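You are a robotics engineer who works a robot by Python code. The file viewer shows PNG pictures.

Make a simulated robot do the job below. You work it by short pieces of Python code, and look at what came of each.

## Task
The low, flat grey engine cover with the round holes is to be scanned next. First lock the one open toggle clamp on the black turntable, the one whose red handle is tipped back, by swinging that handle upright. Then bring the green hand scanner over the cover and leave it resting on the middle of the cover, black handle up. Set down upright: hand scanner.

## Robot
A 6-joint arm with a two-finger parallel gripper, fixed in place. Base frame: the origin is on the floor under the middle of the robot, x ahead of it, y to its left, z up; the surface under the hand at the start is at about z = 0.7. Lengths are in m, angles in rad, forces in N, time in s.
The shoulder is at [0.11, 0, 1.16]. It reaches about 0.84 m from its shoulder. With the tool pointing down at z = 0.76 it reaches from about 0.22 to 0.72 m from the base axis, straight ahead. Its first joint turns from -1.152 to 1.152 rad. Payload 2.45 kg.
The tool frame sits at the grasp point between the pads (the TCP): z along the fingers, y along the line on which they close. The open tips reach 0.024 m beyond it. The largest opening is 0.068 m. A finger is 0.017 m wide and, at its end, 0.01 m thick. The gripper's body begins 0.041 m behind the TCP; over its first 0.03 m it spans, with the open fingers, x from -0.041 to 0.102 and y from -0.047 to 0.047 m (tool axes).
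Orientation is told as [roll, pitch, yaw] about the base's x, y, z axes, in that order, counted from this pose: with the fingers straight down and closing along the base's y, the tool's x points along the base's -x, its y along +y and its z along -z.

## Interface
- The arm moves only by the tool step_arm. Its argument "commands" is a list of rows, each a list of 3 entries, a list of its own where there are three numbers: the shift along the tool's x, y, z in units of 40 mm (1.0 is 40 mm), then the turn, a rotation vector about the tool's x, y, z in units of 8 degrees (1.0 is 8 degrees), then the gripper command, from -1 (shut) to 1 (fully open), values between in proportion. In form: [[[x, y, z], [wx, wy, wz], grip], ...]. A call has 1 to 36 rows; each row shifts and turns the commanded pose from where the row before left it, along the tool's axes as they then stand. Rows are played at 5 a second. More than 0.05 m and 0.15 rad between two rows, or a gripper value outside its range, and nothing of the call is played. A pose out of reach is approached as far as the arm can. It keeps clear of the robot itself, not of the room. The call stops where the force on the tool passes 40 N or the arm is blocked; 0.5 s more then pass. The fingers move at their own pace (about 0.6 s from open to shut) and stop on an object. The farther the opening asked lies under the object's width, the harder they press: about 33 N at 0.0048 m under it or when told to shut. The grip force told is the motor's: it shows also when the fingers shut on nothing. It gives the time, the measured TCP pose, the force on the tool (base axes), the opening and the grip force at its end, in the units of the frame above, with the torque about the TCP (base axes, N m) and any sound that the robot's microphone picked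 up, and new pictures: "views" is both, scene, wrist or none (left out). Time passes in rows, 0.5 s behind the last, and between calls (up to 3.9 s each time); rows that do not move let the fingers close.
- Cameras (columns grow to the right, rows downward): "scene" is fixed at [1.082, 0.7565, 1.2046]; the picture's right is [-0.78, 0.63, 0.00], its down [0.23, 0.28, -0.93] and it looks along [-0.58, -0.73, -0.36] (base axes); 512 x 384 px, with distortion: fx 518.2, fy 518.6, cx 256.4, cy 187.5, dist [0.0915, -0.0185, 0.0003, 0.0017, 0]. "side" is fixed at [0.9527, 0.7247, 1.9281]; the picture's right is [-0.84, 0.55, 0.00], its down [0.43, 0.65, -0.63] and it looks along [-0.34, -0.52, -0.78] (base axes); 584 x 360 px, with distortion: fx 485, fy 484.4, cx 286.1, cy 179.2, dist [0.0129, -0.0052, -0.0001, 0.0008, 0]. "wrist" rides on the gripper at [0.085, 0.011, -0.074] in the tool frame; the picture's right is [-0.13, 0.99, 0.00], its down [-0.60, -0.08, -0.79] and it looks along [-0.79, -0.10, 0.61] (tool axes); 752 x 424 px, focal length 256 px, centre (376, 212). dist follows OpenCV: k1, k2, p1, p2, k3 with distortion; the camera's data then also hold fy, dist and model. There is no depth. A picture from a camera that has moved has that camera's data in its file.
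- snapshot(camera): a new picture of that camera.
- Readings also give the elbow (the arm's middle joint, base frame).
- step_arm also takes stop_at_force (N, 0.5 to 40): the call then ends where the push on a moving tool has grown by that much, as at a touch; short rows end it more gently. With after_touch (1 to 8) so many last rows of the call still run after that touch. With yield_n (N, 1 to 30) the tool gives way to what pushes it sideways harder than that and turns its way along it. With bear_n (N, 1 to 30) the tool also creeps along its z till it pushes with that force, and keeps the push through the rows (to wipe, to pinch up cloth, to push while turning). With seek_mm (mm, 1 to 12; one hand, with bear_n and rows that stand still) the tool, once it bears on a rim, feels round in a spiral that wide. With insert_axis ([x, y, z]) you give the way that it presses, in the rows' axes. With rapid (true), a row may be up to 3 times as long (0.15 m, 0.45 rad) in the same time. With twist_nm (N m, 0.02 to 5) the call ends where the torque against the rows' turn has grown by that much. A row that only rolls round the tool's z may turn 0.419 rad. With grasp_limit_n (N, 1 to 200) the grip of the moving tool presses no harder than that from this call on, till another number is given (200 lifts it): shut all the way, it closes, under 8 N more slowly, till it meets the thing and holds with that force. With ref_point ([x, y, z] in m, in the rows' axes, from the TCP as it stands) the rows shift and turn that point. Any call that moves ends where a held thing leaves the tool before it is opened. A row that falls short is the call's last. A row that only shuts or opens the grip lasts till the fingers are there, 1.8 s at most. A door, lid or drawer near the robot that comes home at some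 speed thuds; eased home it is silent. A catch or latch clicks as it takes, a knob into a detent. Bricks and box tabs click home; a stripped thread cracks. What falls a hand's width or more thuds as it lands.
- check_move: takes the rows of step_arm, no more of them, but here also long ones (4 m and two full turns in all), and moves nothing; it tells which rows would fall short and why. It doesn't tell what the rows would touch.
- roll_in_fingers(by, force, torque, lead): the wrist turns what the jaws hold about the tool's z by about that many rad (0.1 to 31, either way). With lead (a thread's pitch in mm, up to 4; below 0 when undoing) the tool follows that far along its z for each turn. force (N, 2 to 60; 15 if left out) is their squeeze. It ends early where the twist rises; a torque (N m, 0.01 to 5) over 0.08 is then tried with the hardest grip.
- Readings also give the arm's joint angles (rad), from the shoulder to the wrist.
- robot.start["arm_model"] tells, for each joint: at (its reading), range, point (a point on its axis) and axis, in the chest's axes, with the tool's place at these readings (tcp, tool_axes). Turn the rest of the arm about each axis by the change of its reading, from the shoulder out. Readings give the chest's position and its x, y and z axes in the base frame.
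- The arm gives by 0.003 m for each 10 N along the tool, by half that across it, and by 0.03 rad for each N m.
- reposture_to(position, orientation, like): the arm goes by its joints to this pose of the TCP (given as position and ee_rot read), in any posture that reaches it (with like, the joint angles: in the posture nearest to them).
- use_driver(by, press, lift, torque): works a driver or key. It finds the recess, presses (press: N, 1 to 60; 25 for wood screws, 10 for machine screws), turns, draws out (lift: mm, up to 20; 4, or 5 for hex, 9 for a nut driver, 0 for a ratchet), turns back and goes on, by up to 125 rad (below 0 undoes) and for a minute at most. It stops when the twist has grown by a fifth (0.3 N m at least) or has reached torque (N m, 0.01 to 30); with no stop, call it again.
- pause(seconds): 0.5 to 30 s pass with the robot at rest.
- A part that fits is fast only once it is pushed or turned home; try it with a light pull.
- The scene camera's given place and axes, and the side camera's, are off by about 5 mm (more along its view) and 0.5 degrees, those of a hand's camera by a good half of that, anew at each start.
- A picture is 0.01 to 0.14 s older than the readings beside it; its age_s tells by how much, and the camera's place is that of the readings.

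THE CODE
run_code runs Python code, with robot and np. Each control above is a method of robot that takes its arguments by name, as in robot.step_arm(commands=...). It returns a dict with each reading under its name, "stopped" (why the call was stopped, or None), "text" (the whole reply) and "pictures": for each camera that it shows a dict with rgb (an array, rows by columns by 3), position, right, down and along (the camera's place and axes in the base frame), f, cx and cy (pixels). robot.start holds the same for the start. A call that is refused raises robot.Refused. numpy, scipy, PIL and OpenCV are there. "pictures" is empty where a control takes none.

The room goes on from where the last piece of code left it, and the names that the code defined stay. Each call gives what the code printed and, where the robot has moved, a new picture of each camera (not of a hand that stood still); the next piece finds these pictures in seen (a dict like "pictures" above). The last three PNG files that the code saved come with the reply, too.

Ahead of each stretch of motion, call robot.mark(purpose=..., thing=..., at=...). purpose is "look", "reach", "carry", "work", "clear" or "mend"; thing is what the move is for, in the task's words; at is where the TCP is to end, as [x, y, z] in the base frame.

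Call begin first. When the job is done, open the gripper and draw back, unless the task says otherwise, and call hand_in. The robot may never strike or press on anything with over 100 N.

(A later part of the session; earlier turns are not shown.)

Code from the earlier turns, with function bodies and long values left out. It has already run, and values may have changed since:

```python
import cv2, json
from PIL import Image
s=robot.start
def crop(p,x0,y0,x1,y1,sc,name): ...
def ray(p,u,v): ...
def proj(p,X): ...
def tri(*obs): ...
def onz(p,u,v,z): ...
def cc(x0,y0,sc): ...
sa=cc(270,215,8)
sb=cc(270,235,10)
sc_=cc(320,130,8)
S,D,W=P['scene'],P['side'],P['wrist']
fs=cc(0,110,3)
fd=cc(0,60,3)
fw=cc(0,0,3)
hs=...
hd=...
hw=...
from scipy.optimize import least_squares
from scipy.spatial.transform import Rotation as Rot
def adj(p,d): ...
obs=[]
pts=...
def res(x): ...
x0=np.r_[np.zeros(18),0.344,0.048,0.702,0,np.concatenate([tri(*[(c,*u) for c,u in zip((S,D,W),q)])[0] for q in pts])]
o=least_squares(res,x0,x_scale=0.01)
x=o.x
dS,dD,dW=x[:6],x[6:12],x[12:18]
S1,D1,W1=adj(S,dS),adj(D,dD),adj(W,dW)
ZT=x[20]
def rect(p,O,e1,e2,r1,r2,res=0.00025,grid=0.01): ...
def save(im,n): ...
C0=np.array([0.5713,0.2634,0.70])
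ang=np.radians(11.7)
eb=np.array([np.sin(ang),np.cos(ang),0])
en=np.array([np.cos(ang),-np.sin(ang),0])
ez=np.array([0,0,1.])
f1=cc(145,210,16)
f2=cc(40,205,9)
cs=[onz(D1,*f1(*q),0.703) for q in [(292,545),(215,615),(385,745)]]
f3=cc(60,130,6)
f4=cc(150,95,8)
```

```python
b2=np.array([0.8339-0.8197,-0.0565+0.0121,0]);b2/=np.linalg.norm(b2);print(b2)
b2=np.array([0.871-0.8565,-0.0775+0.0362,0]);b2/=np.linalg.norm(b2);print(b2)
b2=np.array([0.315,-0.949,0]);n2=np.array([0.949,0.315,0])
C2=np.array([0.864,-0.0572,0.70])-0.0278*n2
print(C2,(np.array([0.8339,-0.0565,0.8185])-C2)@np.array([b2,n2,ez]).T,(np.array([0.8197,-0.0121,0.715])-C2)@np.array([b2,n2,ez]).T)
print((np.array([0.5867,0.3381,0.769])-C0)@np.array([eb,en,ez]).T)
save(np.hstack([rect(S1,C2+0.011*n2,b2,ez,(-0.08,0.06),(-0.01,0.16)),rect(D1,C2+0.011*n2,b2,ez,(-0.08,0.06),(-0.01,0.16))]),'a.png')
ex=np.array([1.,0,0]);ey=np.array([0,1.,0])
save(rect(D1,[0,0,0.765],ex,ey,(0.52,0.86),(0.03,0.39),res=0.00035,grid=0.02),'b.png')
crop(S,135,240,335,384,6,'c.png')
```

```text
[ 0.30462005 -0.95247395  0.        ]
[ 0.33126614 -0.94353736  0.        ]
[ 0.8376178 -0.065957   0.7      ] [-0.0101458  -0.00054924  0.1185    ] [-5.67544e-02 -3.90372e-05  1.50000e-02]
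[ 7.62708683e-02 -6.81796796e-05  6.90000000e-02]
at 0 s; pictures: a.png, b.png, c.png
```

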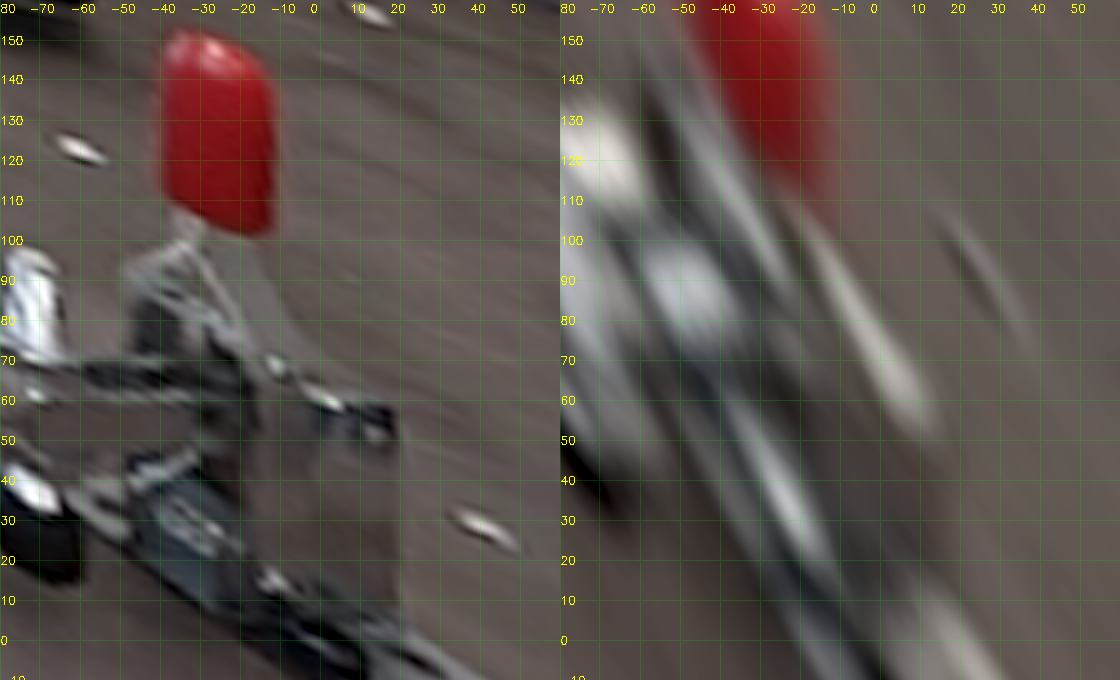

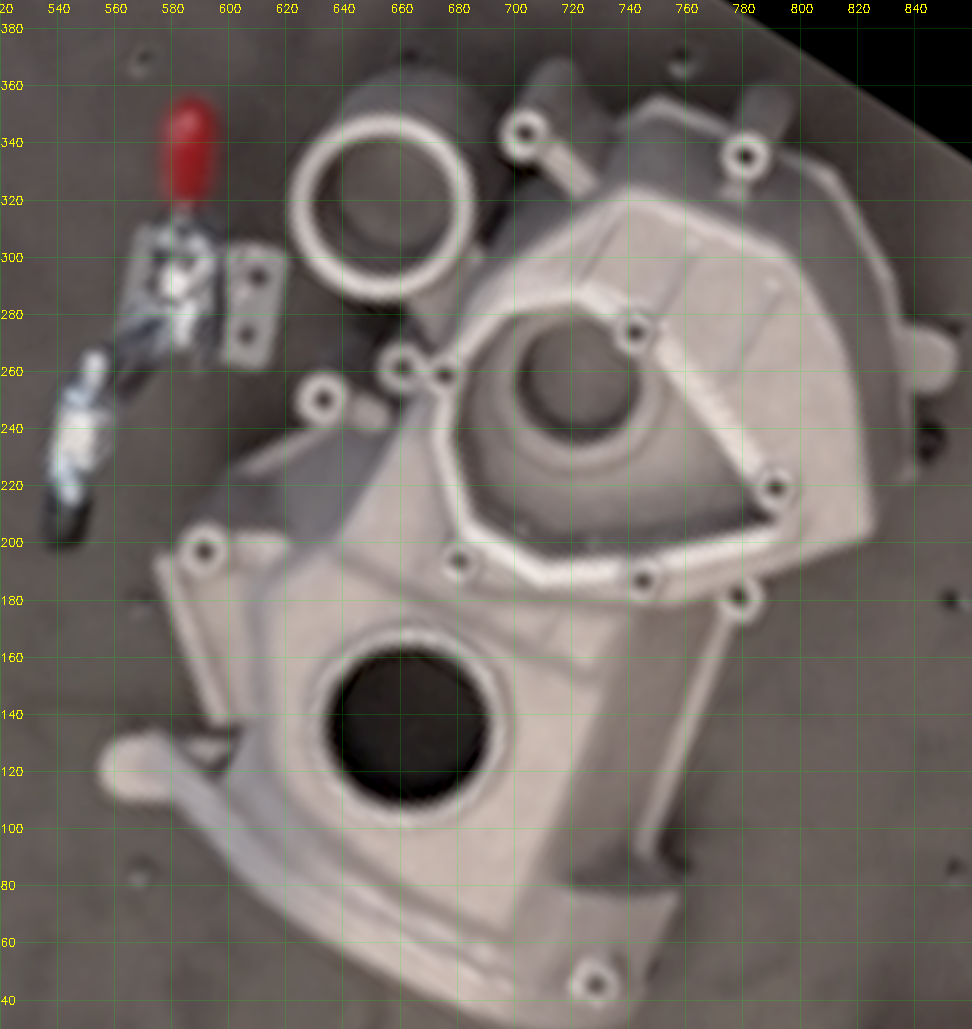

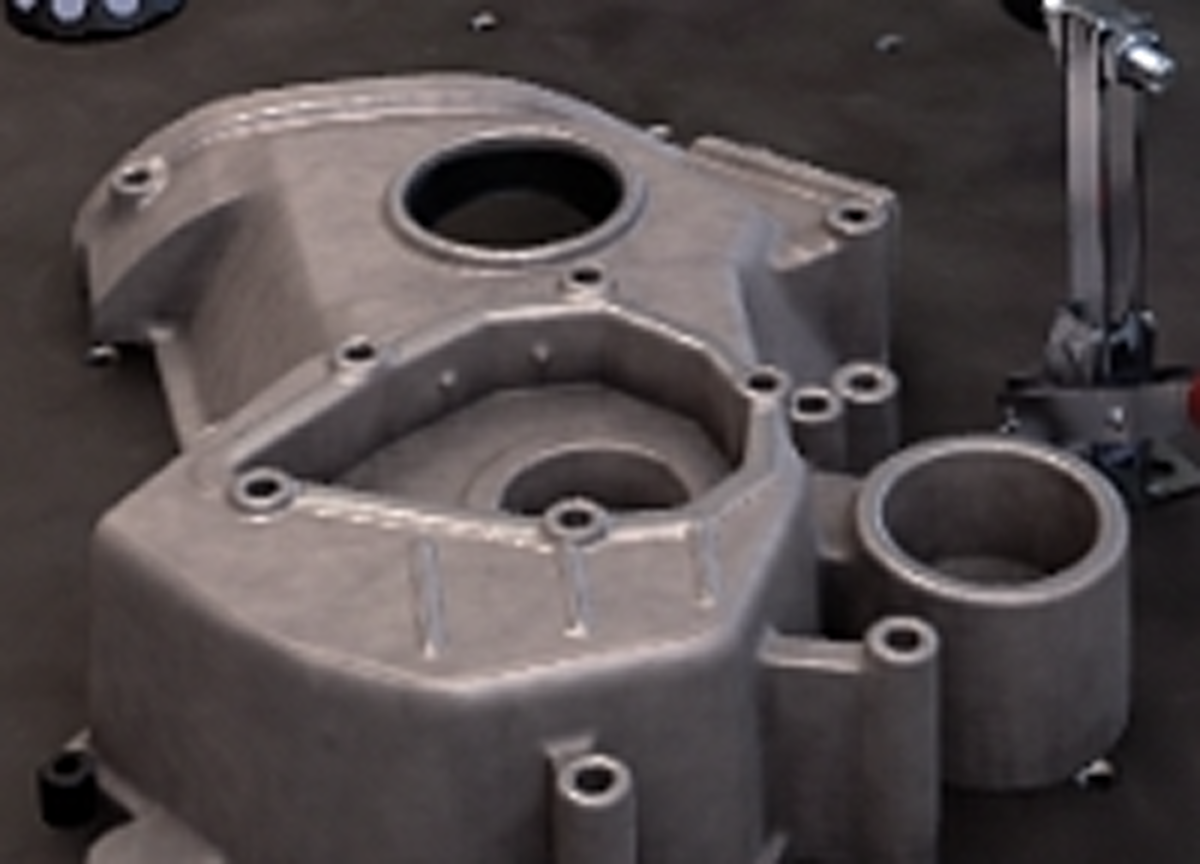

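```python
T0=np.array(s['position'])
save(np.hstack([rect(S1,T0,ex,ez,(-0.14,0.10),(-0.04,0.2),res=0.0004),rect(D1,T0,ex,ez,(-0.14,0.10),(-0.04,0.2),res=0.0004)]),'a.png')
crop(S,420,0,512,120,8,'b.png')
f5=cc(135,240,6)
def inv(p,x,y,z): return proj(p,[x,y,z])[0]
def g(u,v): return inv(D1,0.52+u*0.00035,0.39-v*0.00035,0.765)
for nm,a,b in[('big ring',(516,195),(409,727)),('b1',(586,277),(460,562)),('b2',(358,352),(643,580)),('b3',(263,487),(776,488)),('b4',(577,518),(636,332)),('b5',(763,382),(445,375)),('b6',(134,179),(596,985)),('corner',(100,525),(872,530)),('corner2',(455,692),(783,250)),('corner3',(735,640),(628,190))]:
    print(nm,tri((S1,*f5(*a)),(D1,*g(*b))))
print('post1 foot',tri((S1,*f3(390,360)),(D1,*f4(372,415))))
print('post2 foot',tri((S1,*f3(661,294)),(D1,*f4(630,303))))
print('button',tri((S1,*f3(295,366)),(D1,*f4(281,450))))
print('cap1',tri((S1,*f3(158,405)),(D1,*f4(163,497))))
print('cap2',tri((S1,*f3(855,243)),(D1,*f4(826,216))))
print('bar mid',tri((S1,*f3(520,180)),(D1,*f4(487,246)),(W1,*fw(222,643))))
print('bend1',tri((S1,*f3(400,220)),(D1,*f4(372,305))))
print('bend2',tri((S1,*f3(635,170)),(D1,*f4(604,208))))
save(np.vstack([rect(D1,[0,0,z],ex,ey,(0.38,0.76),(-0.45,-0.27),res=0.0004,grid=0.02) for z in(0.745,0.805)]),'c.png')
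```

```text
big ring (array([0.6609, 0.1323, 0.7578]), [0.0006, 0.0006])
b1 (array([0.6824, 0.1961, 0.7712]), [0.0001, 0.0001])
b2 (array([0.7465, 0.1902, 0.7724]), [0.0002, 0.0002])
b3 (array([0.7925, 0.2224, 0.7721]), [0.0001, 0.0001])
b4 (array([0.7437, 0.2768, 0.7723]), [0.0003, 0.0003])
b5 (array([0.6774, 0.2617, 0.7721]), [0.0001, 0.0001])
b6 (array([0.724 , 0.0304, 0.7398]), [0.0003, 0.0003])
corner (array([0.8253, 0.2059, 0.7678]), [0.0003, 0.0003])
corner2 (array([0.7943, 0.3036, 0.7679]), [0.0001, 0.0001])
corner3 (array([0.739 , 0.3255, 0.7673]), [0.0017, 0.0017])
post1 foot (array([ 0.6138, -0.331 ,  0.7506]), [0.0001, 0.0001])
post2 foot (array([ 0.4952, -0.3276,  0.7518]), [0.0003, 0.0003])
button (array([ 0.6552, -0.3249,  0.7602]), [0.0008, 0.0008])
cap1 (array([ 0.7048, -0.3338,  0.754 ]), [0.0001, 0.0001])
cap2 (array([ 0.4017, -0.3243,  0.7546]), [0.0003, 0.0003])
bar mid (array([ 0.5497, -0.3363,  0.8095]), [0.0009, 0.001, 0.0006])
bend1 (array([ 0.6025, -0.3352,  0.8052]), [0.0005, 0.0005])
bend2 (array([ 0.4994, -0.3331,  0.8053]), [0.0004, 0.0004])
at 0 s; pictures: a.png, b.png, c.png
```

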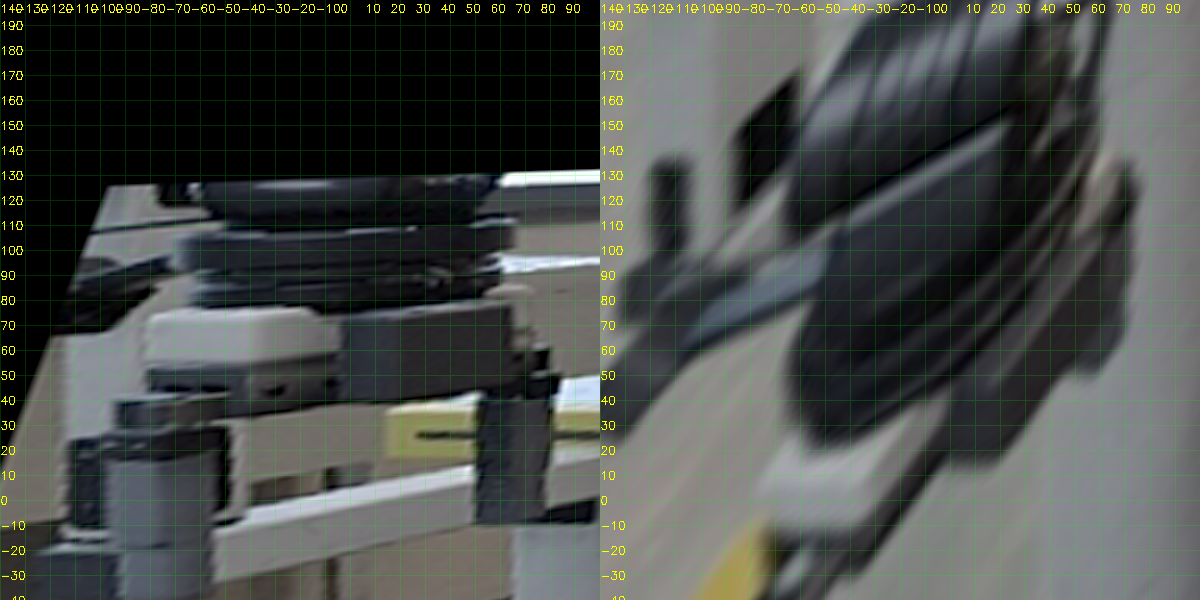

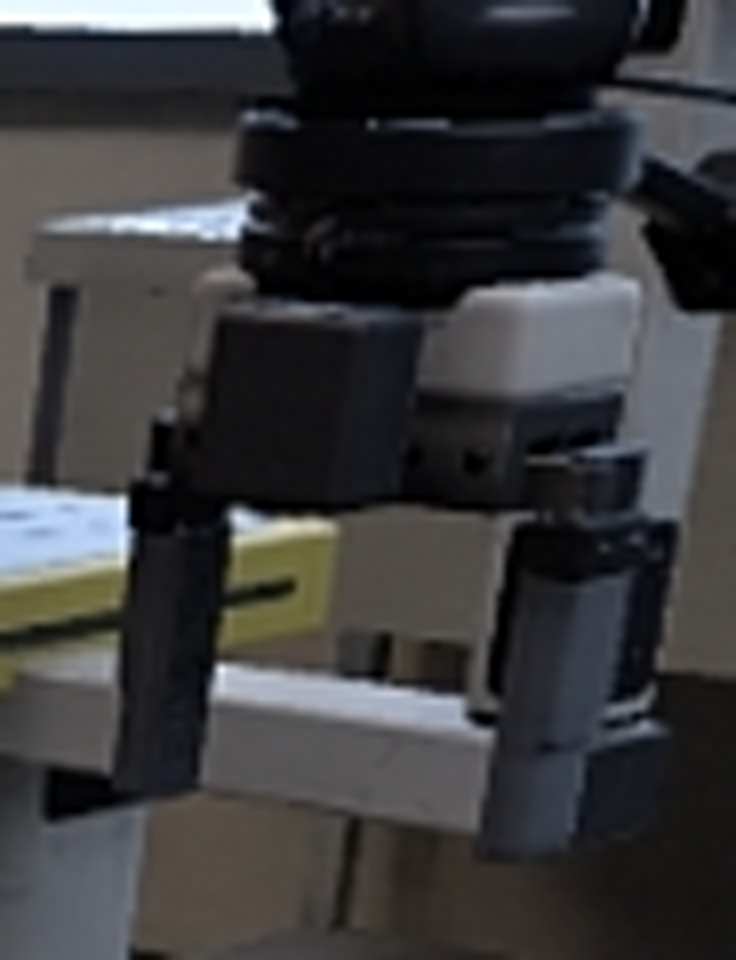

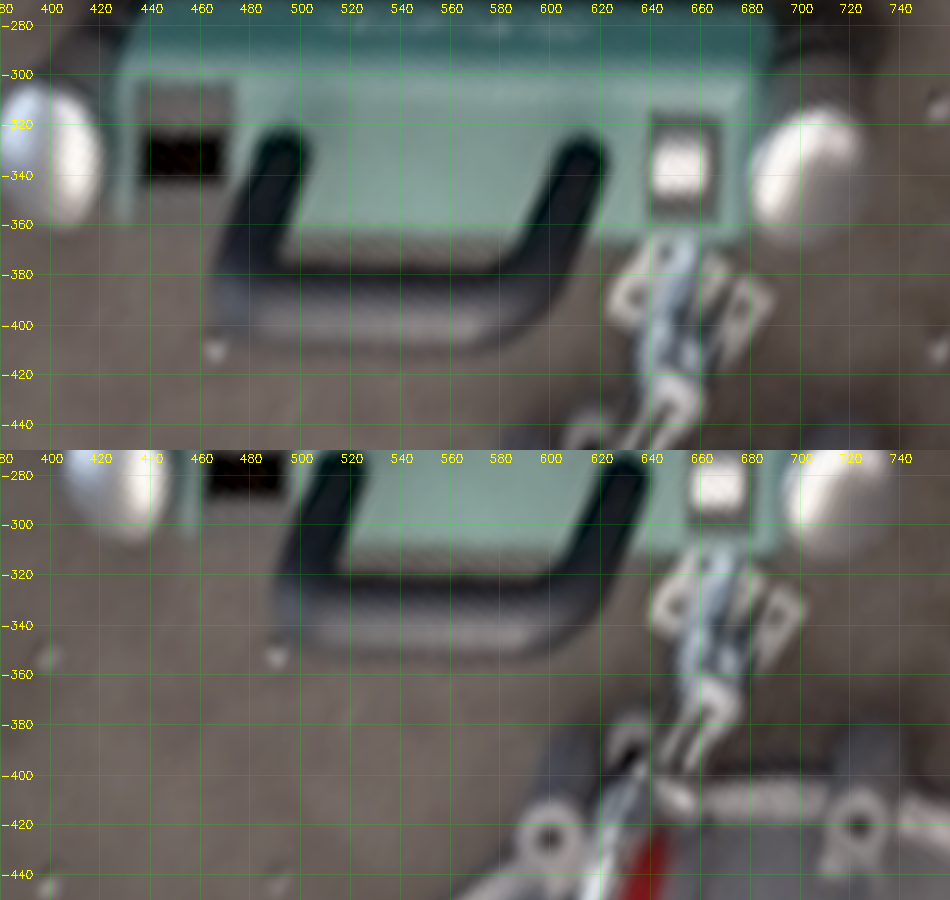

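```python
from scipy.spatial.transform import Slerp
R0=np.diag([-1.,1,-1])
def Rof(rpy): return Rot.from_euler('xyz',rpy).as_matrix()@R0
def pose(r): return np.array(r['position'],float),Rof(r['ee_rot'])
def gv(w): return float(np.clip(w/0.034-1,-1,1))
def rows_from(p,R,path):
    out=[]
    for q,Q,g_ in path:
        out.append([(R.T@(q-p)/0.04).tolist(),(Rot.from_matrix(R.T@Q).as_rotvec()/np.radians(8)).tolist(),float(g_)]);p,R=q,Q
    return out
def ease(n,a=0.3):
    t=np.linspace(0,1,2001);v=np.clip(np.minimum(t,1-t)/a,0,1);v=v*v*(3-2*v);c=np.cumsum(v);c=(c-c[0])/(c[-1]-c[0])
    return np.interp(np.arange(1,n+1)/n,t,c)
def bez(Ps,ss):
    from math import comb
    Ps=np.array(Ps,float);n=len(Ps)-1;t=np.linspace(0,1,800)[:,None]
    C=sum(comb(n,i)*t**i*(1-t)**(n-i)*Ps[i] for i in range(n+1))
    L=np.r_[0,np.cumsum(np.linalg.norm(np.diff(C,axis=0),axis=1))];L/=L[-1]
    return np.stack([np.interp(ss,L,C[:,k]) for k in range(3)],1)
def slerp(A,B,ss): return Slerp([0,1],Rot.from_matrix([A,B]))(np.clip(ss,0,1)).as_matrix()
def lim(rows): return round(max(np.linalg.norm(r[0]) for r in rows)*0.04,4),round(max(np.linalg.norm(r[1]) for r in rows)*np.radians(8),4)
PIV=C0-0.0135*eb+0.0125*ez
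def Rclamp(t): # t: lean of hand toward the back
    z=-(np.sin(t)*eb+np.cos(t)*ez);x=np.cos(t)*eb-np.sin(t)*ez
    return np.stack([x,np.cross(z,x),z],1)
def hp(a,r): return PIV+r*(np.sin(a)*eb+np.cos(a)*ez)
A0=np.radians(57.8)
p0,Rs=pose(s)
for t in (6,10,14):
    Rg=Rclamp(np.radians(t));pg=hp(A0,0.110)-0.008*Rg[:,2]
    path=[(pg-0.06*Rg[:,2],Rg,0.2),(pg,Rg,0.2)]
    for d in (15,30,45,60):
        Q=Rclamp(np.radians(t-d));path.append((hp(A0-np.radians(d),0.110)-0.008*Q[:,2],Q,-1))
    print(t,pg,robot.check_move(commands=rows_from(p0,Rs,path))['text'])
for q,yaw in(([0.553,-0.333,0.81],0),([0.70,0.19,0.88],60),([0.72,0.21,0.88],60),([0.73,0.23,0.88],60),([0.72,0.21,0.92],60),([0.74,0.24,0.88],60)):
    print(q,robot.check_move(commands=rows_from(p0,Rs,[(np.array(q),Rof([0,0,np.radians(yaw)]),1)]))['text'])
```

```text
6 [0.58760764 0.34214663 0.77907257] every row is in reach
10 [0.58771978 0.3426881  0.77899485] every row is in reach
14 [0.58783054 0.34322294 0.77887876] every row is in reach
[0.553, -0.333, 0.81] every row is in reach
[0.7, 0.19, 0.88] every row is in reach
[0.72, 0.21, 0.88] every row is in reach
[0.73, 0.23, 0.88] would fall short: row 1 (row 1: the arm is stretched; short by 0.007 m and 0.017 rad; no clear posture reaches the last pose from here; it does with the tool turned by [0.454, -0.262, 0.0] rad about the base axes)
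[0.72, 0.21, 0.92] every row is in reach
[0.74, 0.24, 0.88] would fall short: row 1 (row 1: the arm is stretched; short by 0.022 m and 0.052 rad; no clear posture reaches the last pose from here; it does with the tool turned by [0.14, -0.506, 0.0] rad about the base axes)
at 0 s; pictures: scene, wrist, side
```

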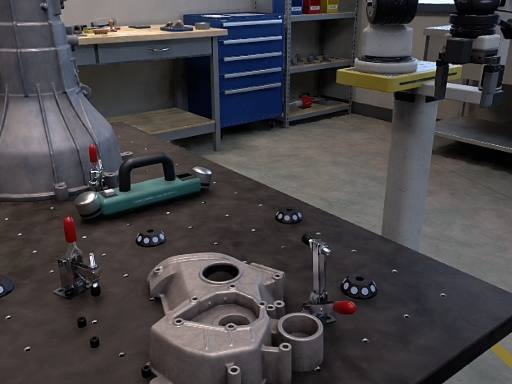

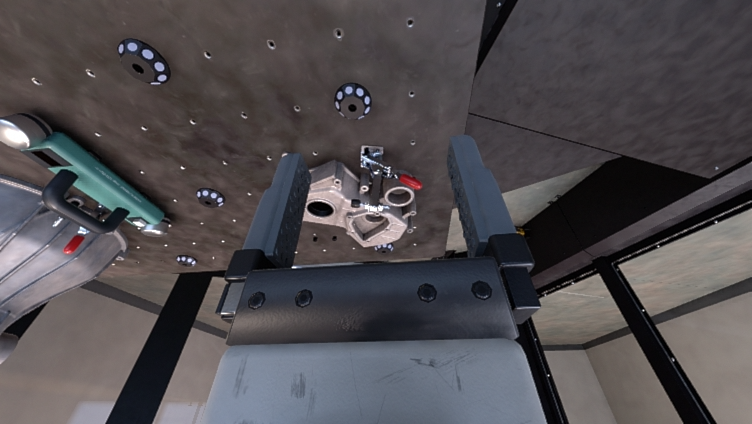

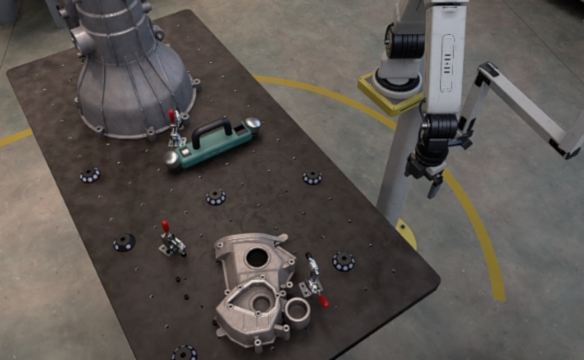

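```python
TG=np.radians(12);Rg=Rclamp(TG);pg=hp(A0,0.109)-0.007*Rg[:,2]
pre=pg-0.055*Rg[:,2]
n=20;ss=ease(n)
ps=bez([p0,p0+[0.13,0.03,-0.01],pre-0.13*Rg[:,2],pre],ss);Qs=slerp(Rs,Rg,ss)
path=[(ps[i],Qs[i],gv(0.068+(0.042-0.068)*min(1,ss[i]*1.3))) for i in range(n)]
rows=rows_from(p0,Rs,path);print(lim(rows),robot.check_move(commands=rows)['text'])
robot.mark(purpose='reach',thing='red handle of the open toggle clamp',at=pg.round(4).tolist())
r=robot.step_arm(commands=rows);print(r['text'],pre,Rot.from_matrix(Rg@R0).as_euler('xyz'))
```

```text
(np.float64(0.0281), np.float64(0.1274)) every row is in reach
clock: 4.3
position: [0.591, 0.351, 0.8311]
ee_rot: [0.002, -0.209, -1.774]
wrist_force: [0.1, -0.5, 0.6]
moment: [-0.01, 0.03, -0.03]
grip_width: 0.0421
grasp_force: 0.1
joint angles: [-0.672, 1.47, 0.0, 0.663, -0.147, 1.173, 2.515]
elbow: [0.3585, 0.198, 1.1629]
joints allow a turn about the tool's z of: [0.349, -5.411]
chest position: [0.1096, 0.0004, 1.1594]
chest axes: [[1.0, 0.0, 0.0], [0.0, 1.0, 0.0], [0.0, 0.0, 1.0]] [0.5898805  0.35312186 0.83122867] [ 0.         -0.20943951 -1.77499985]
at 4 s; pictures: scene, wrist, side
```

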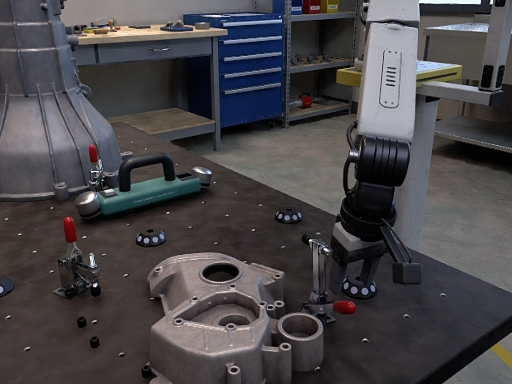

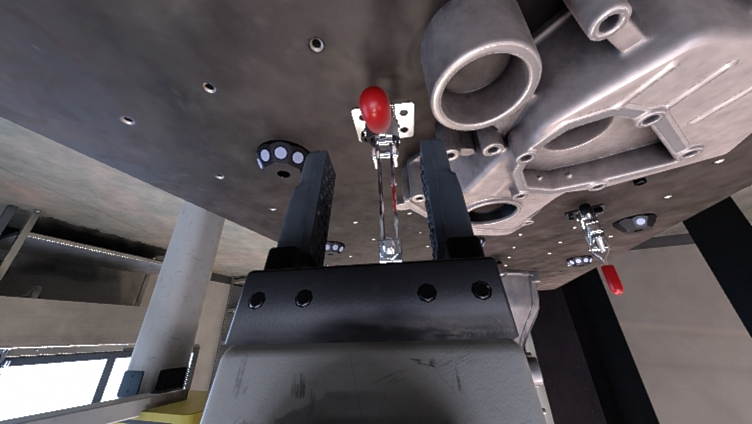

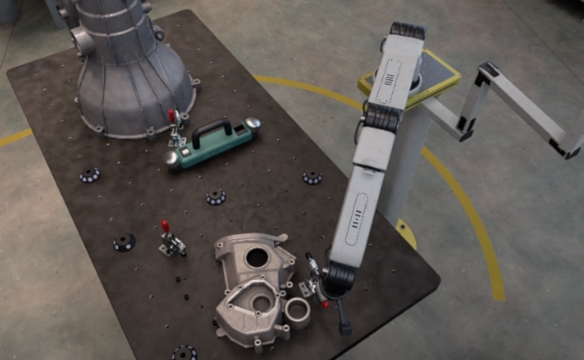

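```python
def wadj(p,R): # carry the wrist correction along with the tool
    M=R@Rs.T;return adj(p,np.r_[M@dW[:3],M@dW[3:]])
def overlay(p,Xs,box,sc,name):
    x0,y0,x1,y1=box;im=cv2.resize(p['rgb'][y0:y1,x0:x1],None,fx=sc,fy=sc,interpolation=cv2.INTER_CUBIC).copy()
    im=(255*(im/255.)**0.75).astype(np.uint8)
    for u,v in proj(p,Xs): cv2.circle(im,(int((u-x0+.5)*sc),int((v-y0+.5)*sc)),3,(0,255,0),-1)
    save(im,name)
p1,R1=pose(r);W2=wadj(seen['wrist'],R1);S2=adj(seen['scene'],dS)
def tips(p,R,w): return [p+R@np.array([a*0.0085,b*(w/2+c),0.024]) for a in(-1,1) for b in(-1,1) for c in (0,0.01)]
Xs=[[0.5867,0.3381,0.769],[0.6496,0.3135,0.7501],[0.4479,0.2493,0.7215],[0.6257,0.2399,0.7392],[0.7025,0.3405,0.7588],[0.548,0.3493,0.70],[0.448,0.2493,0.70],[0.448,0.3493,0.70],[0.5779,0.2943,0.8362]]+tips(p1,R1,r['grip_width'])
overlay(W2,Xs,(190,0,640,280),3,'a.png')
overlay(S2,Xs,(290,200,430,335),8,'b.png')
print(tri((W2,375.5,108),(W1,*sc_(725,413)),(S1,*sa(597,738))))
```

```text
(array([0.588 , 0.3391, 0.7677]), [0.0023, 0.0009, 0.0018])
at 4 s; pictures: a.png, b.png
```

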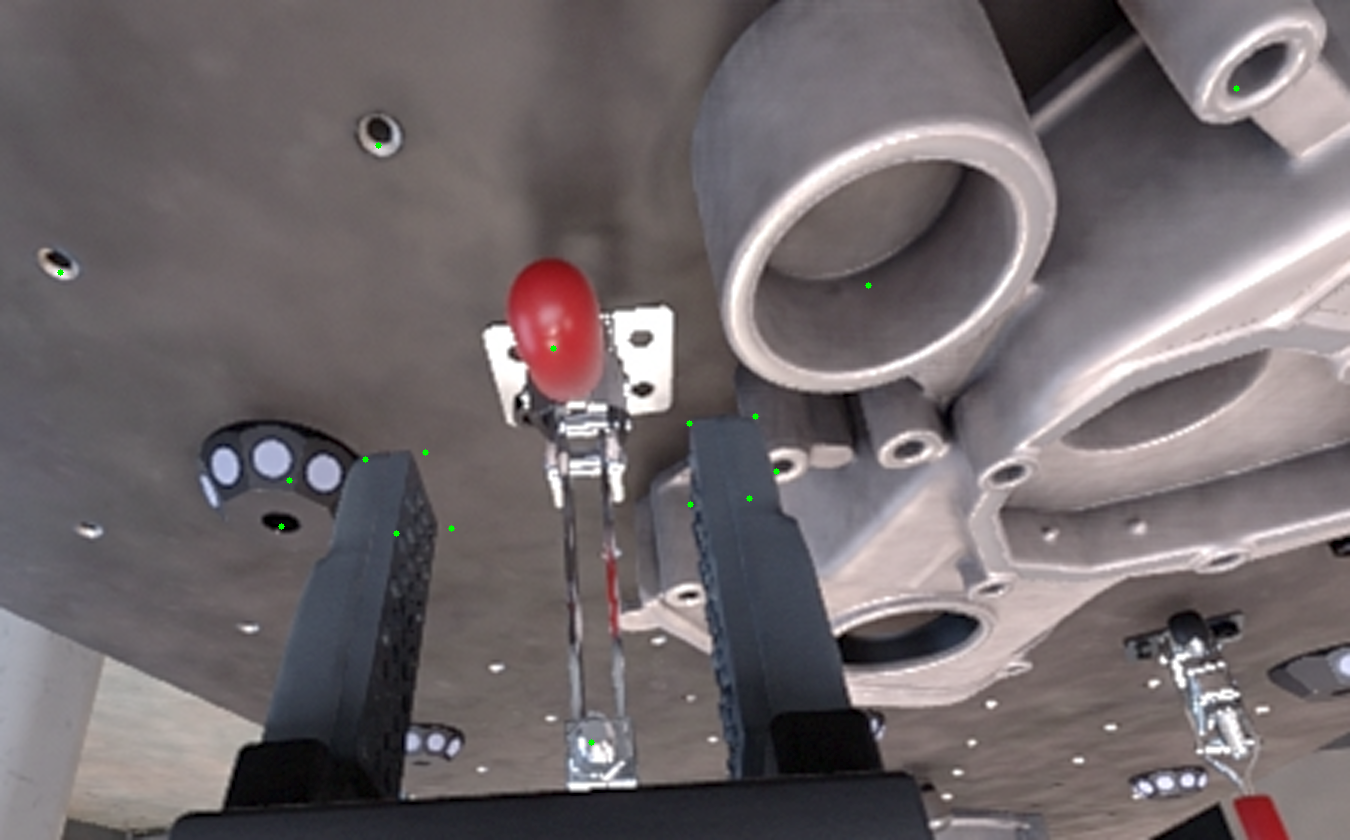

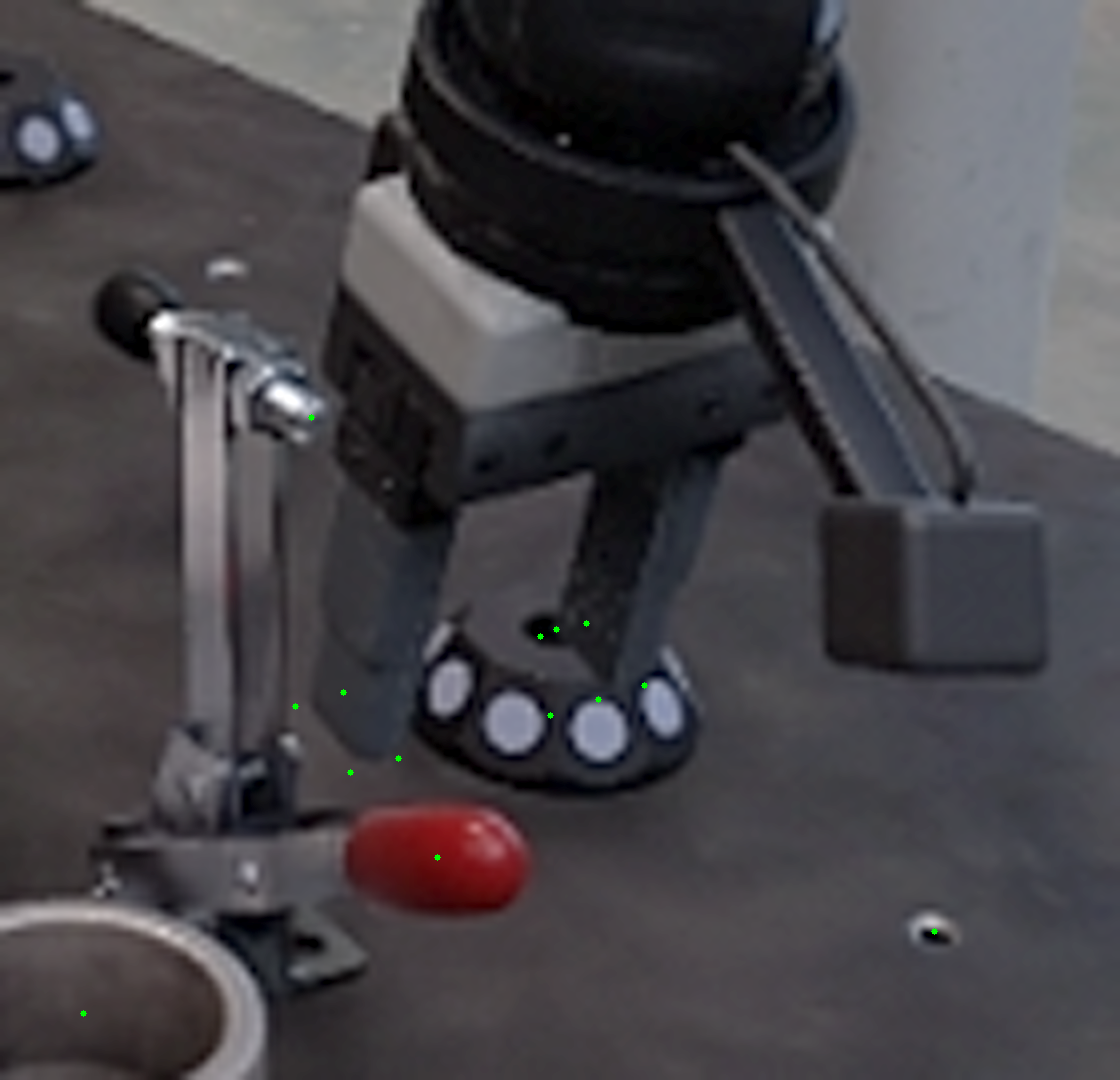

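```python
fa=cc(190,0,3);fb=cc(290,200,8)
Wb=seen['wrist'];print(Wb['position'],p1+R1@[0.085,0.011,-0.074])
h2=[(379,133),(58,263),(89,529),(247,627),(496,667),(990,703),(1111,727),(1078,760),(972,742)]
uv2=np.array([fa(*q) for q in h2]);g2=np.array([(onz(W2,*q,0.70)[:2]-[0.348,0.0494])/0.1 for q in uv2]);print(g2.round(2));g2=g2.round()
p2={0:fa(887,258),1:fa(281,522),3:fa(783,463),6:fa(1258,65),2:fa(687,594),8:fa(1007,472),9:fa(993,586)}
del p2[0]
# ring rim is perspective-biased, left out; finger tip pairs give the tool's mid-plane
def res2(y):
    r=[res(y[:-6])];x=y[:-6];e=y[-6:]
    M=R1@Rs.T;c=adj(Wb,np.r_[M@x[12:15],M@x[15:18]]+e)
    x0,y0,z0,th=x[18:22];g=g2
    X=np.c_[x0+0.1*(g[:,0]*np.cos(th)-g[:,1]*np.sin(th)),y0+0.1*(g[:,0]*np.sin(th)+g[:,1]*np.cos(th)),np.full(len(g),z0)]
    r.append(((proj(c,X)-uv2)/0.5).ravel())
    for j,u in p2.items(): r.append((proj(c,x[22+3*j:25+3*j])[0]-u)/0.6)
    r.append(e[:3]/0.0007);r.append(e[3:]/0.002)
    return np.concatenate(r)
o=least_squares(res2,np.r_[x,np.zeros(6)],x_scale=0.01);y=o.x;xn=y[:-6]
print(xn[:18].reshape(3,6).round(4),xn[18:22].round(4),y[-6:].round(4),np.sqrt(np.mean(o.fun**2)))
print((xn[22:]-x[22:]).reshape(-1,3).round(4))
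dS,dD,dW=xn[:6],xn[6:12],xn[12:18]
S1,D1,W1=adj(S,dS),adj(D,dD),adj(W,dW);W2=wadj(Wb,R1);S2=adj(seen['scene'],dS)
red=tri((S1,*sa(597,738)),(D1,*sb(537,662)),(W1,*sc_(725,413)));print(red)
print('spindle',tri((S1,*sa(468,298)),(D1,*sb(478,388)),(W2,*fa(597,745))))
for q in [(484,325),(672,305),(672,410),(505,425)]: print(onz(W2,*fa(*q),xn[20]+0.003))
# finger tips in tool frame
for q in [(410,452),(690,422),(436,525),(693,500)]:
    o_,d_=ray(W2,*fa(*q));o_=R1.T@(o_-p1);d_=R1.T@d_;print('tip',(o_+d_*(0.024-o_[2])/d_[2]).round(4))
overlay(S2,tips(p1,R1,r['grip_width']),(290,200,430,335),8,'b.png')
```

```text
[0.6218 0.4455 0.8855] [0.62150851 0.44529167 0.8858751 ]
[[ 2.02  3.02]
 [ 1.02  3.02]
 [ 0.02  2.02]
 [ 0.    1.02]
 [ 1.01  0.01]
 [ 4.01 -1.97]
 [ 5.02 -3.  ]
 [ 5.01 -4.  ]
 [ 4.01 -2.96]]
[[ 0.0009  0.0029 -0.0037 -0.     -0.0024  0.0051]
 [-0.0002 -0.0013  0.0009  0.0068 -0.0044  0.0008]
 [ 0.0025  0.0002  0.0005 -0.0005 -0.0006 -0.0019]] [0.3499 0.0497 0.6998 0.    ] [-0.0001 -0.0002 -0.0002  0.0007 -0.0008  0.0004] 0.4435709145244218
[[ 0.0019  0.0006 -0.0003]
 [ 0.0019  0.0005 -0.0003]
 [ 0.0018  0.0005 -0.0003]
 [ 0.0022  0.0007 -0.0003]
 [ 0.002   0.0004 -0.0003]
 [ 0.0021  0.0006 -0.0003]
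 [ 0.002   0.0008 -0.0003]
 [ 0.0019  0.0007 -0.0003]
 [ 0.0019  0.0006 -0.0002]
 [ 0.0022  0.0008 -0.0001]]
(array([0.5886, 0.3386, 0.7687]), [0.0002, 0.0002, 0.0001])
spindle (array([0.5799, 0.2944, 0.8369]), [0.0012, 0.0002, 0.0011])
[0.5506 0.2915 0.7028]
[0.605  0.2788 0.7028]
[0.596  0.2351 0.7028]
[0.5394 0.2488 0.7028]
tip [ 0.0072 -0.023   0.024 ]
tip [0.0071 0.0214 0.024 ]
tip [-0.0091 -0.0231  0.024 ]
tip [-0.0092  0.0219  0.024 ]
at 4 s; pictures: b.png
```

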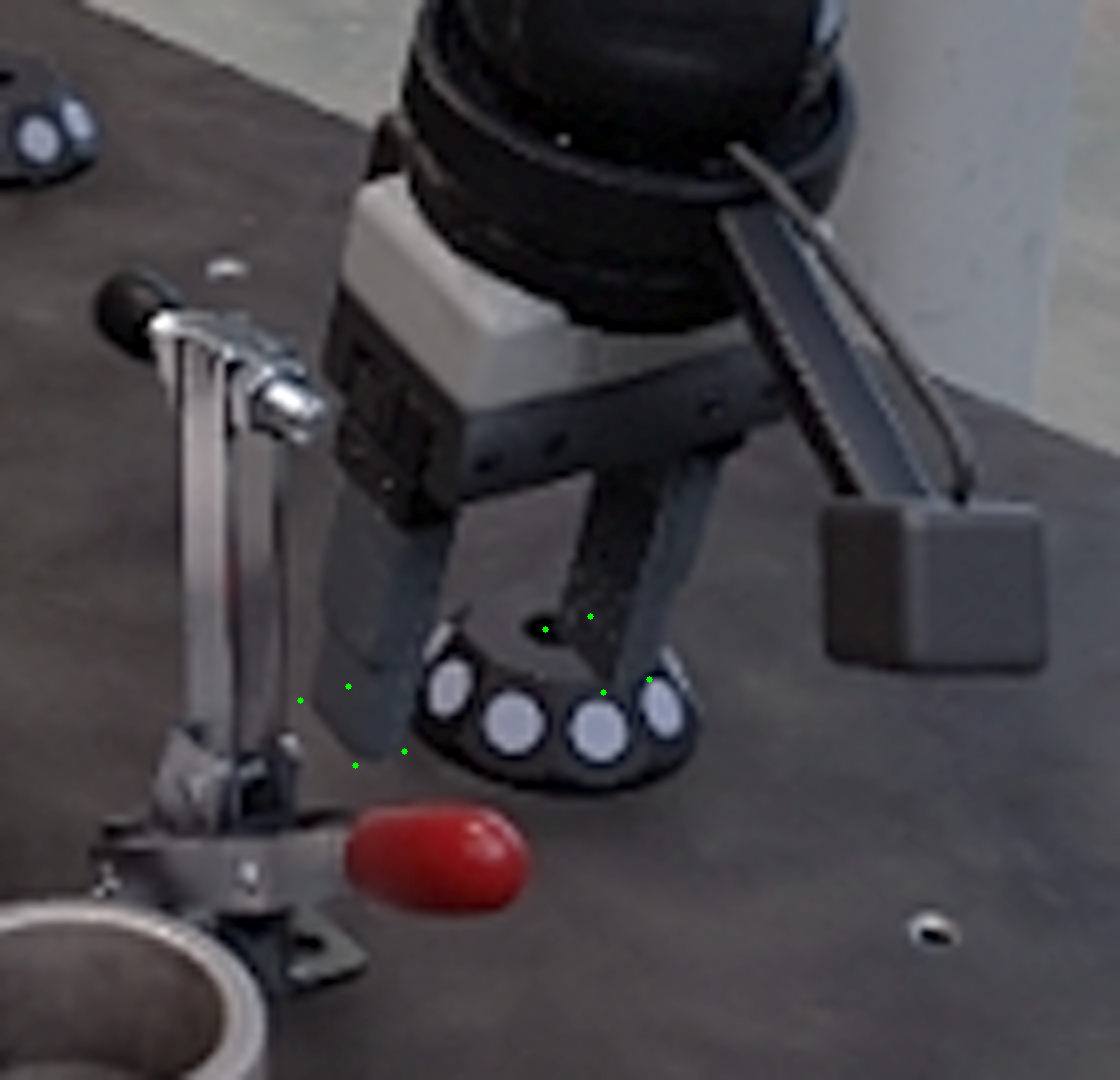

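```python
C0=np.array([0.5733,0.2640,0.70]);PIV=C0-0.0135*eb+0.0125*ez
pg=hp(A0,0.109)-0.007*Rg[:,2]
n=6;ss=ease(n,0.4)
path=[(p1+(pg-p1)*t,Q,gv(0.042)) for t,Q in zip(ss,slerp(R1,Rg,ss))]
rows=rows_from(p1,R1,path)+[[[0,0,0],[0,0,0],-1]]
print(lim(rows))
robot.mark(purpose='reach',thing='red handle of the open toggle clamp',at=pg.round(4).tolist())
r=robot.step_arm(commands=rows);print(r['text'],pg)
```

```text
(np.float64(0.0149), np.float64(0.0007))
clock: 6.6
position: [0.5893, 0.3436, 0.7778]
ee_rot: [-0.002, -0.21, -1.777]
wrist_force: [3.9, -0.8, 0.5]
moment: [0.01, 0.02, 0.03]
grip_width: 0.0161
grasp_force: 32.9
joint angles: [-0.661, 1.623, 0.0, 0.527, -0.147, 1.155, 2.51]
elbow: [0.3579, 0.1926, 1.117]
joints allow a turn about the tool's z of: [0.349, -5.411]
chest position: [0.1097, 0.0004, 1.1594]
chest axes: [[1.0, 0.0, -0.0001], [0.0, 1.0, 0.0], [0.0001, 0.0, 1.0]] [0.5895616  0.34252431 0.77743055]
at 7 s; pictures: scene, wrist, side
```

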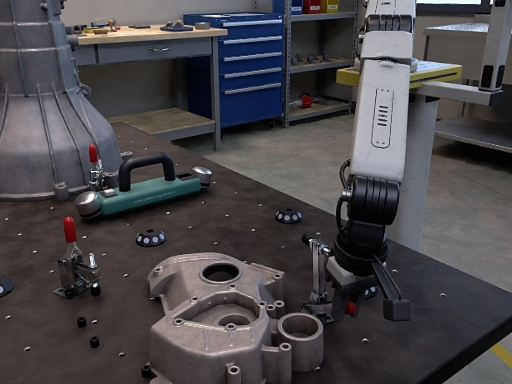

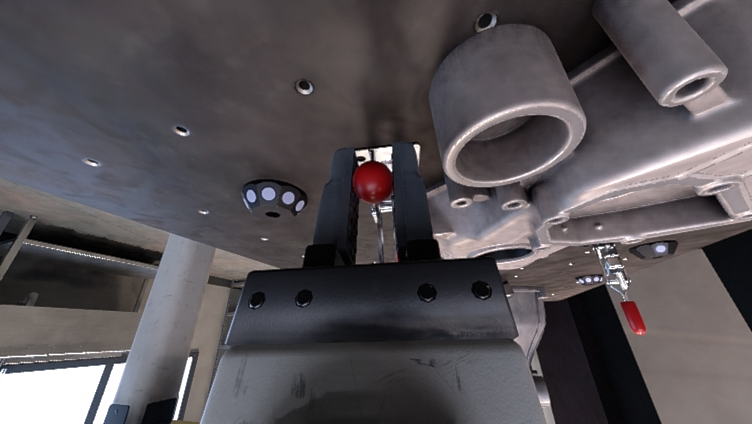

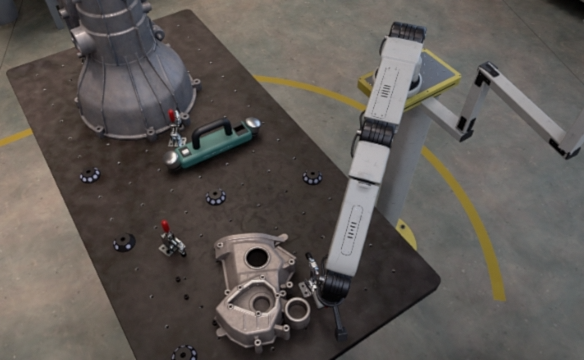

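```python
p2_,R2_=pose(r)
def arc(p,R,d,piv): 
    M=Rot.from_rotvec(en*np.radians(d)).as_matrix();return piv+M@(p-piv),M@R
def cf(v): return (np.array(v)@np.array([eb,en,ez]).T)
print(cf(arc(p2_,R2_,56,PIV)[0]-C0))
n=16;ss=ease(n,0.15)
path=[]
for t in ss:
    q,Q=arc(p2_,R2_,42*t,PIV);path.append((q+en*0.0004*min(1,3*t),Q,-1))
rows=rows_from(p2_,R2_,path);print(lim(rows),robot.check_move(commands=rows)['text'])
robot.mark(purpose='work',thing='red handle of the open toggle clamp',at=arc(p2_,R2_,56,PIV)[0].round(4).tolist())
r=robot.step_arm(commands=rows,stop_at_force=25);print(r['text'],path[-1][0],cf(r['wrist_force']),cf(r['moment']))
```

```text
[-0.01468577 -0.0004743   0.12751747]
(np.float64(0.0062), np.float64(0.0539)) every row is in reach
clock: 10.7
position: [0.578, 0.2782, 0.8242]
ee_rot: [0.001, 0.533, -1.779]
wrist_force: [-1.5, 4.4, -0.4]
moment: [0.34, -0.24, -0.06]
grip_width: 0.0161
grasp_force: 33.1
joint angles: [-0.401, 1.141, 0.0, 1.511, 1.23, 0.457, 1.059]
elbow: [0.383, 0.1148, 1.268]
joints allow a turn about the tool's z of: [1.92, -4.014]
chest position: [0.1096, 0.0005, 1.1594]
chest axes: [[1.0, 0.0, 0.0], [0.0, 1.0, -0.0001], [0.0, 0.0001, 1.0]] [0.5758989  0.27691603 0.82438782] [ 4.00439942 -2.36109832 -0.4       ] [-0.16606579  0.38160471 -0.06      ]
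at 11 s; pictures: scene, wrist, side
```

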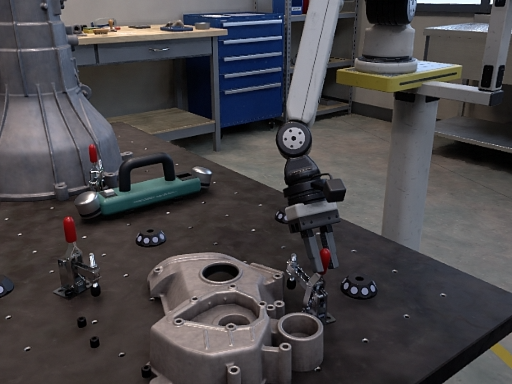

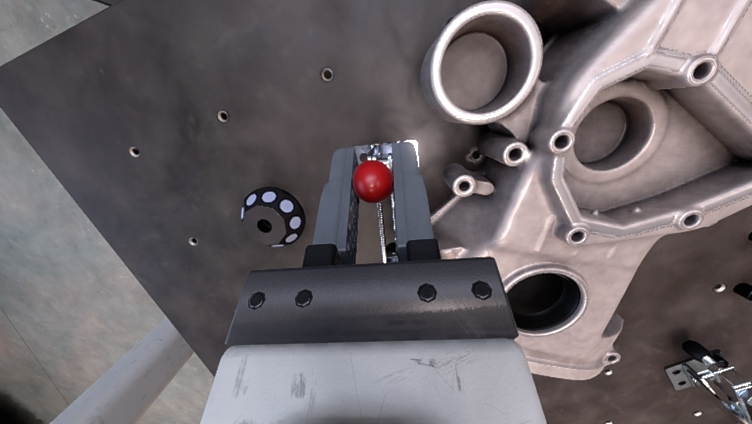

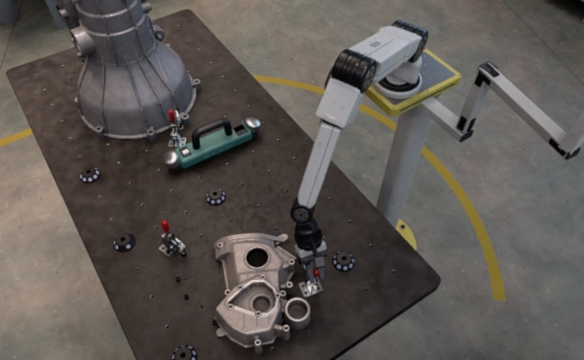

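```python
p3,R3=pose(r);S3=adj(seen['scene'],dS)
overlay(S3,[hp(np.radians(a),rr) for a in(15.8,1.8) for rr in(0,0.085,0.106,0.127)],(270,215,360,335),9,'a.png')
```

```text
at 11 s; pictures: a.png
```

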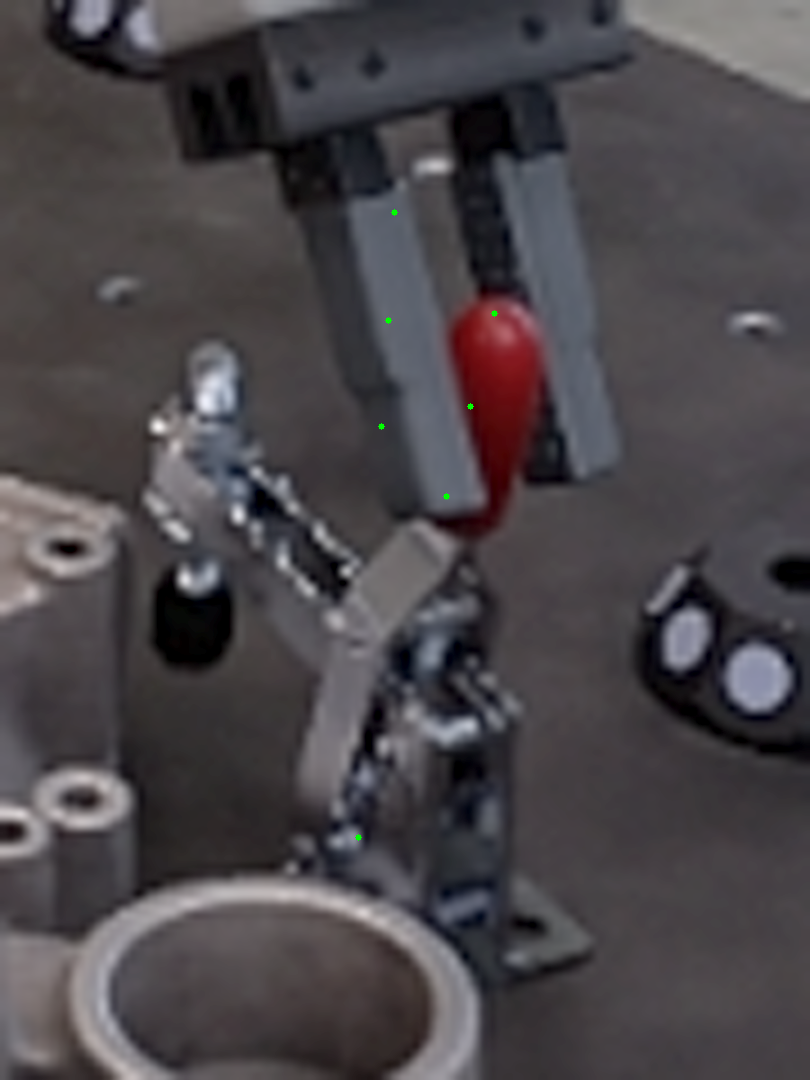

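```python
ds=np.cumsum([1.2,2,2,2,2,1.8,1.5,1.2,1.0,0.6])
path=[(*arc(p3,R3,d,PIV),-1) for d in ds]
rows=rows_from(p3,R3,path);print(lim(rows),robot.check_move(commands=rows)['text'])
robot.mark(purpose='work',thing='red handle of the open toggle clamp',at=path[-1][0].round(4).tolist())
r=robot.step_arm(commands=rows,stop_at_force=24);print(r['text'],path[-1][0],cf(r['wrist_force']),cf(r['moment']))
p4,R4=pose(r);S3=adj(robot.snapshot(camera='scene')['pictures']['scene'],dS)
overlay(S3,[hp(np.radians(a),rr) for a in(1.8,) for rr in(0,0.085,0.106,0.127)],(260,215,350,335),9,'a.png')
```

```text
(np.float64(0.004), np.float64(0.0349)) every row is in reach
clock: 13.0
position: [0.5692, 0.2481, 0.8267]
ee_rot: [0.0, 0.783, -1.777]
wrist_force: [2.2, 0.7, 0.3]
moment: [-0.15, -0.03, -0.05]
grip_width: 0.0161
grasp_force: 33.6
joint angles: [-0.281, 1.152, 0.0, 1.62, 1.658, 0.675, 0.532]
elbow: [0.3997, 0.0817, 1.2609]
joints allow a turn about the tool's z of: [2.443, -3.491]
chest position: [0.1096, 0.0004, 1.1594]
chest axes: [[1.0, 0.0, 0.0], [0.0, 1.0, 0.0], [0.0, 0.0, 1.0]]
heard: click [0.5718191  0.24835358 0.82772399] [1.13158802 2.01233908 0.3       ] [-0.05979478 -0.1407998  -0.05      ]
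at 13 s; pictures: scene, wrist, side, a.png
```

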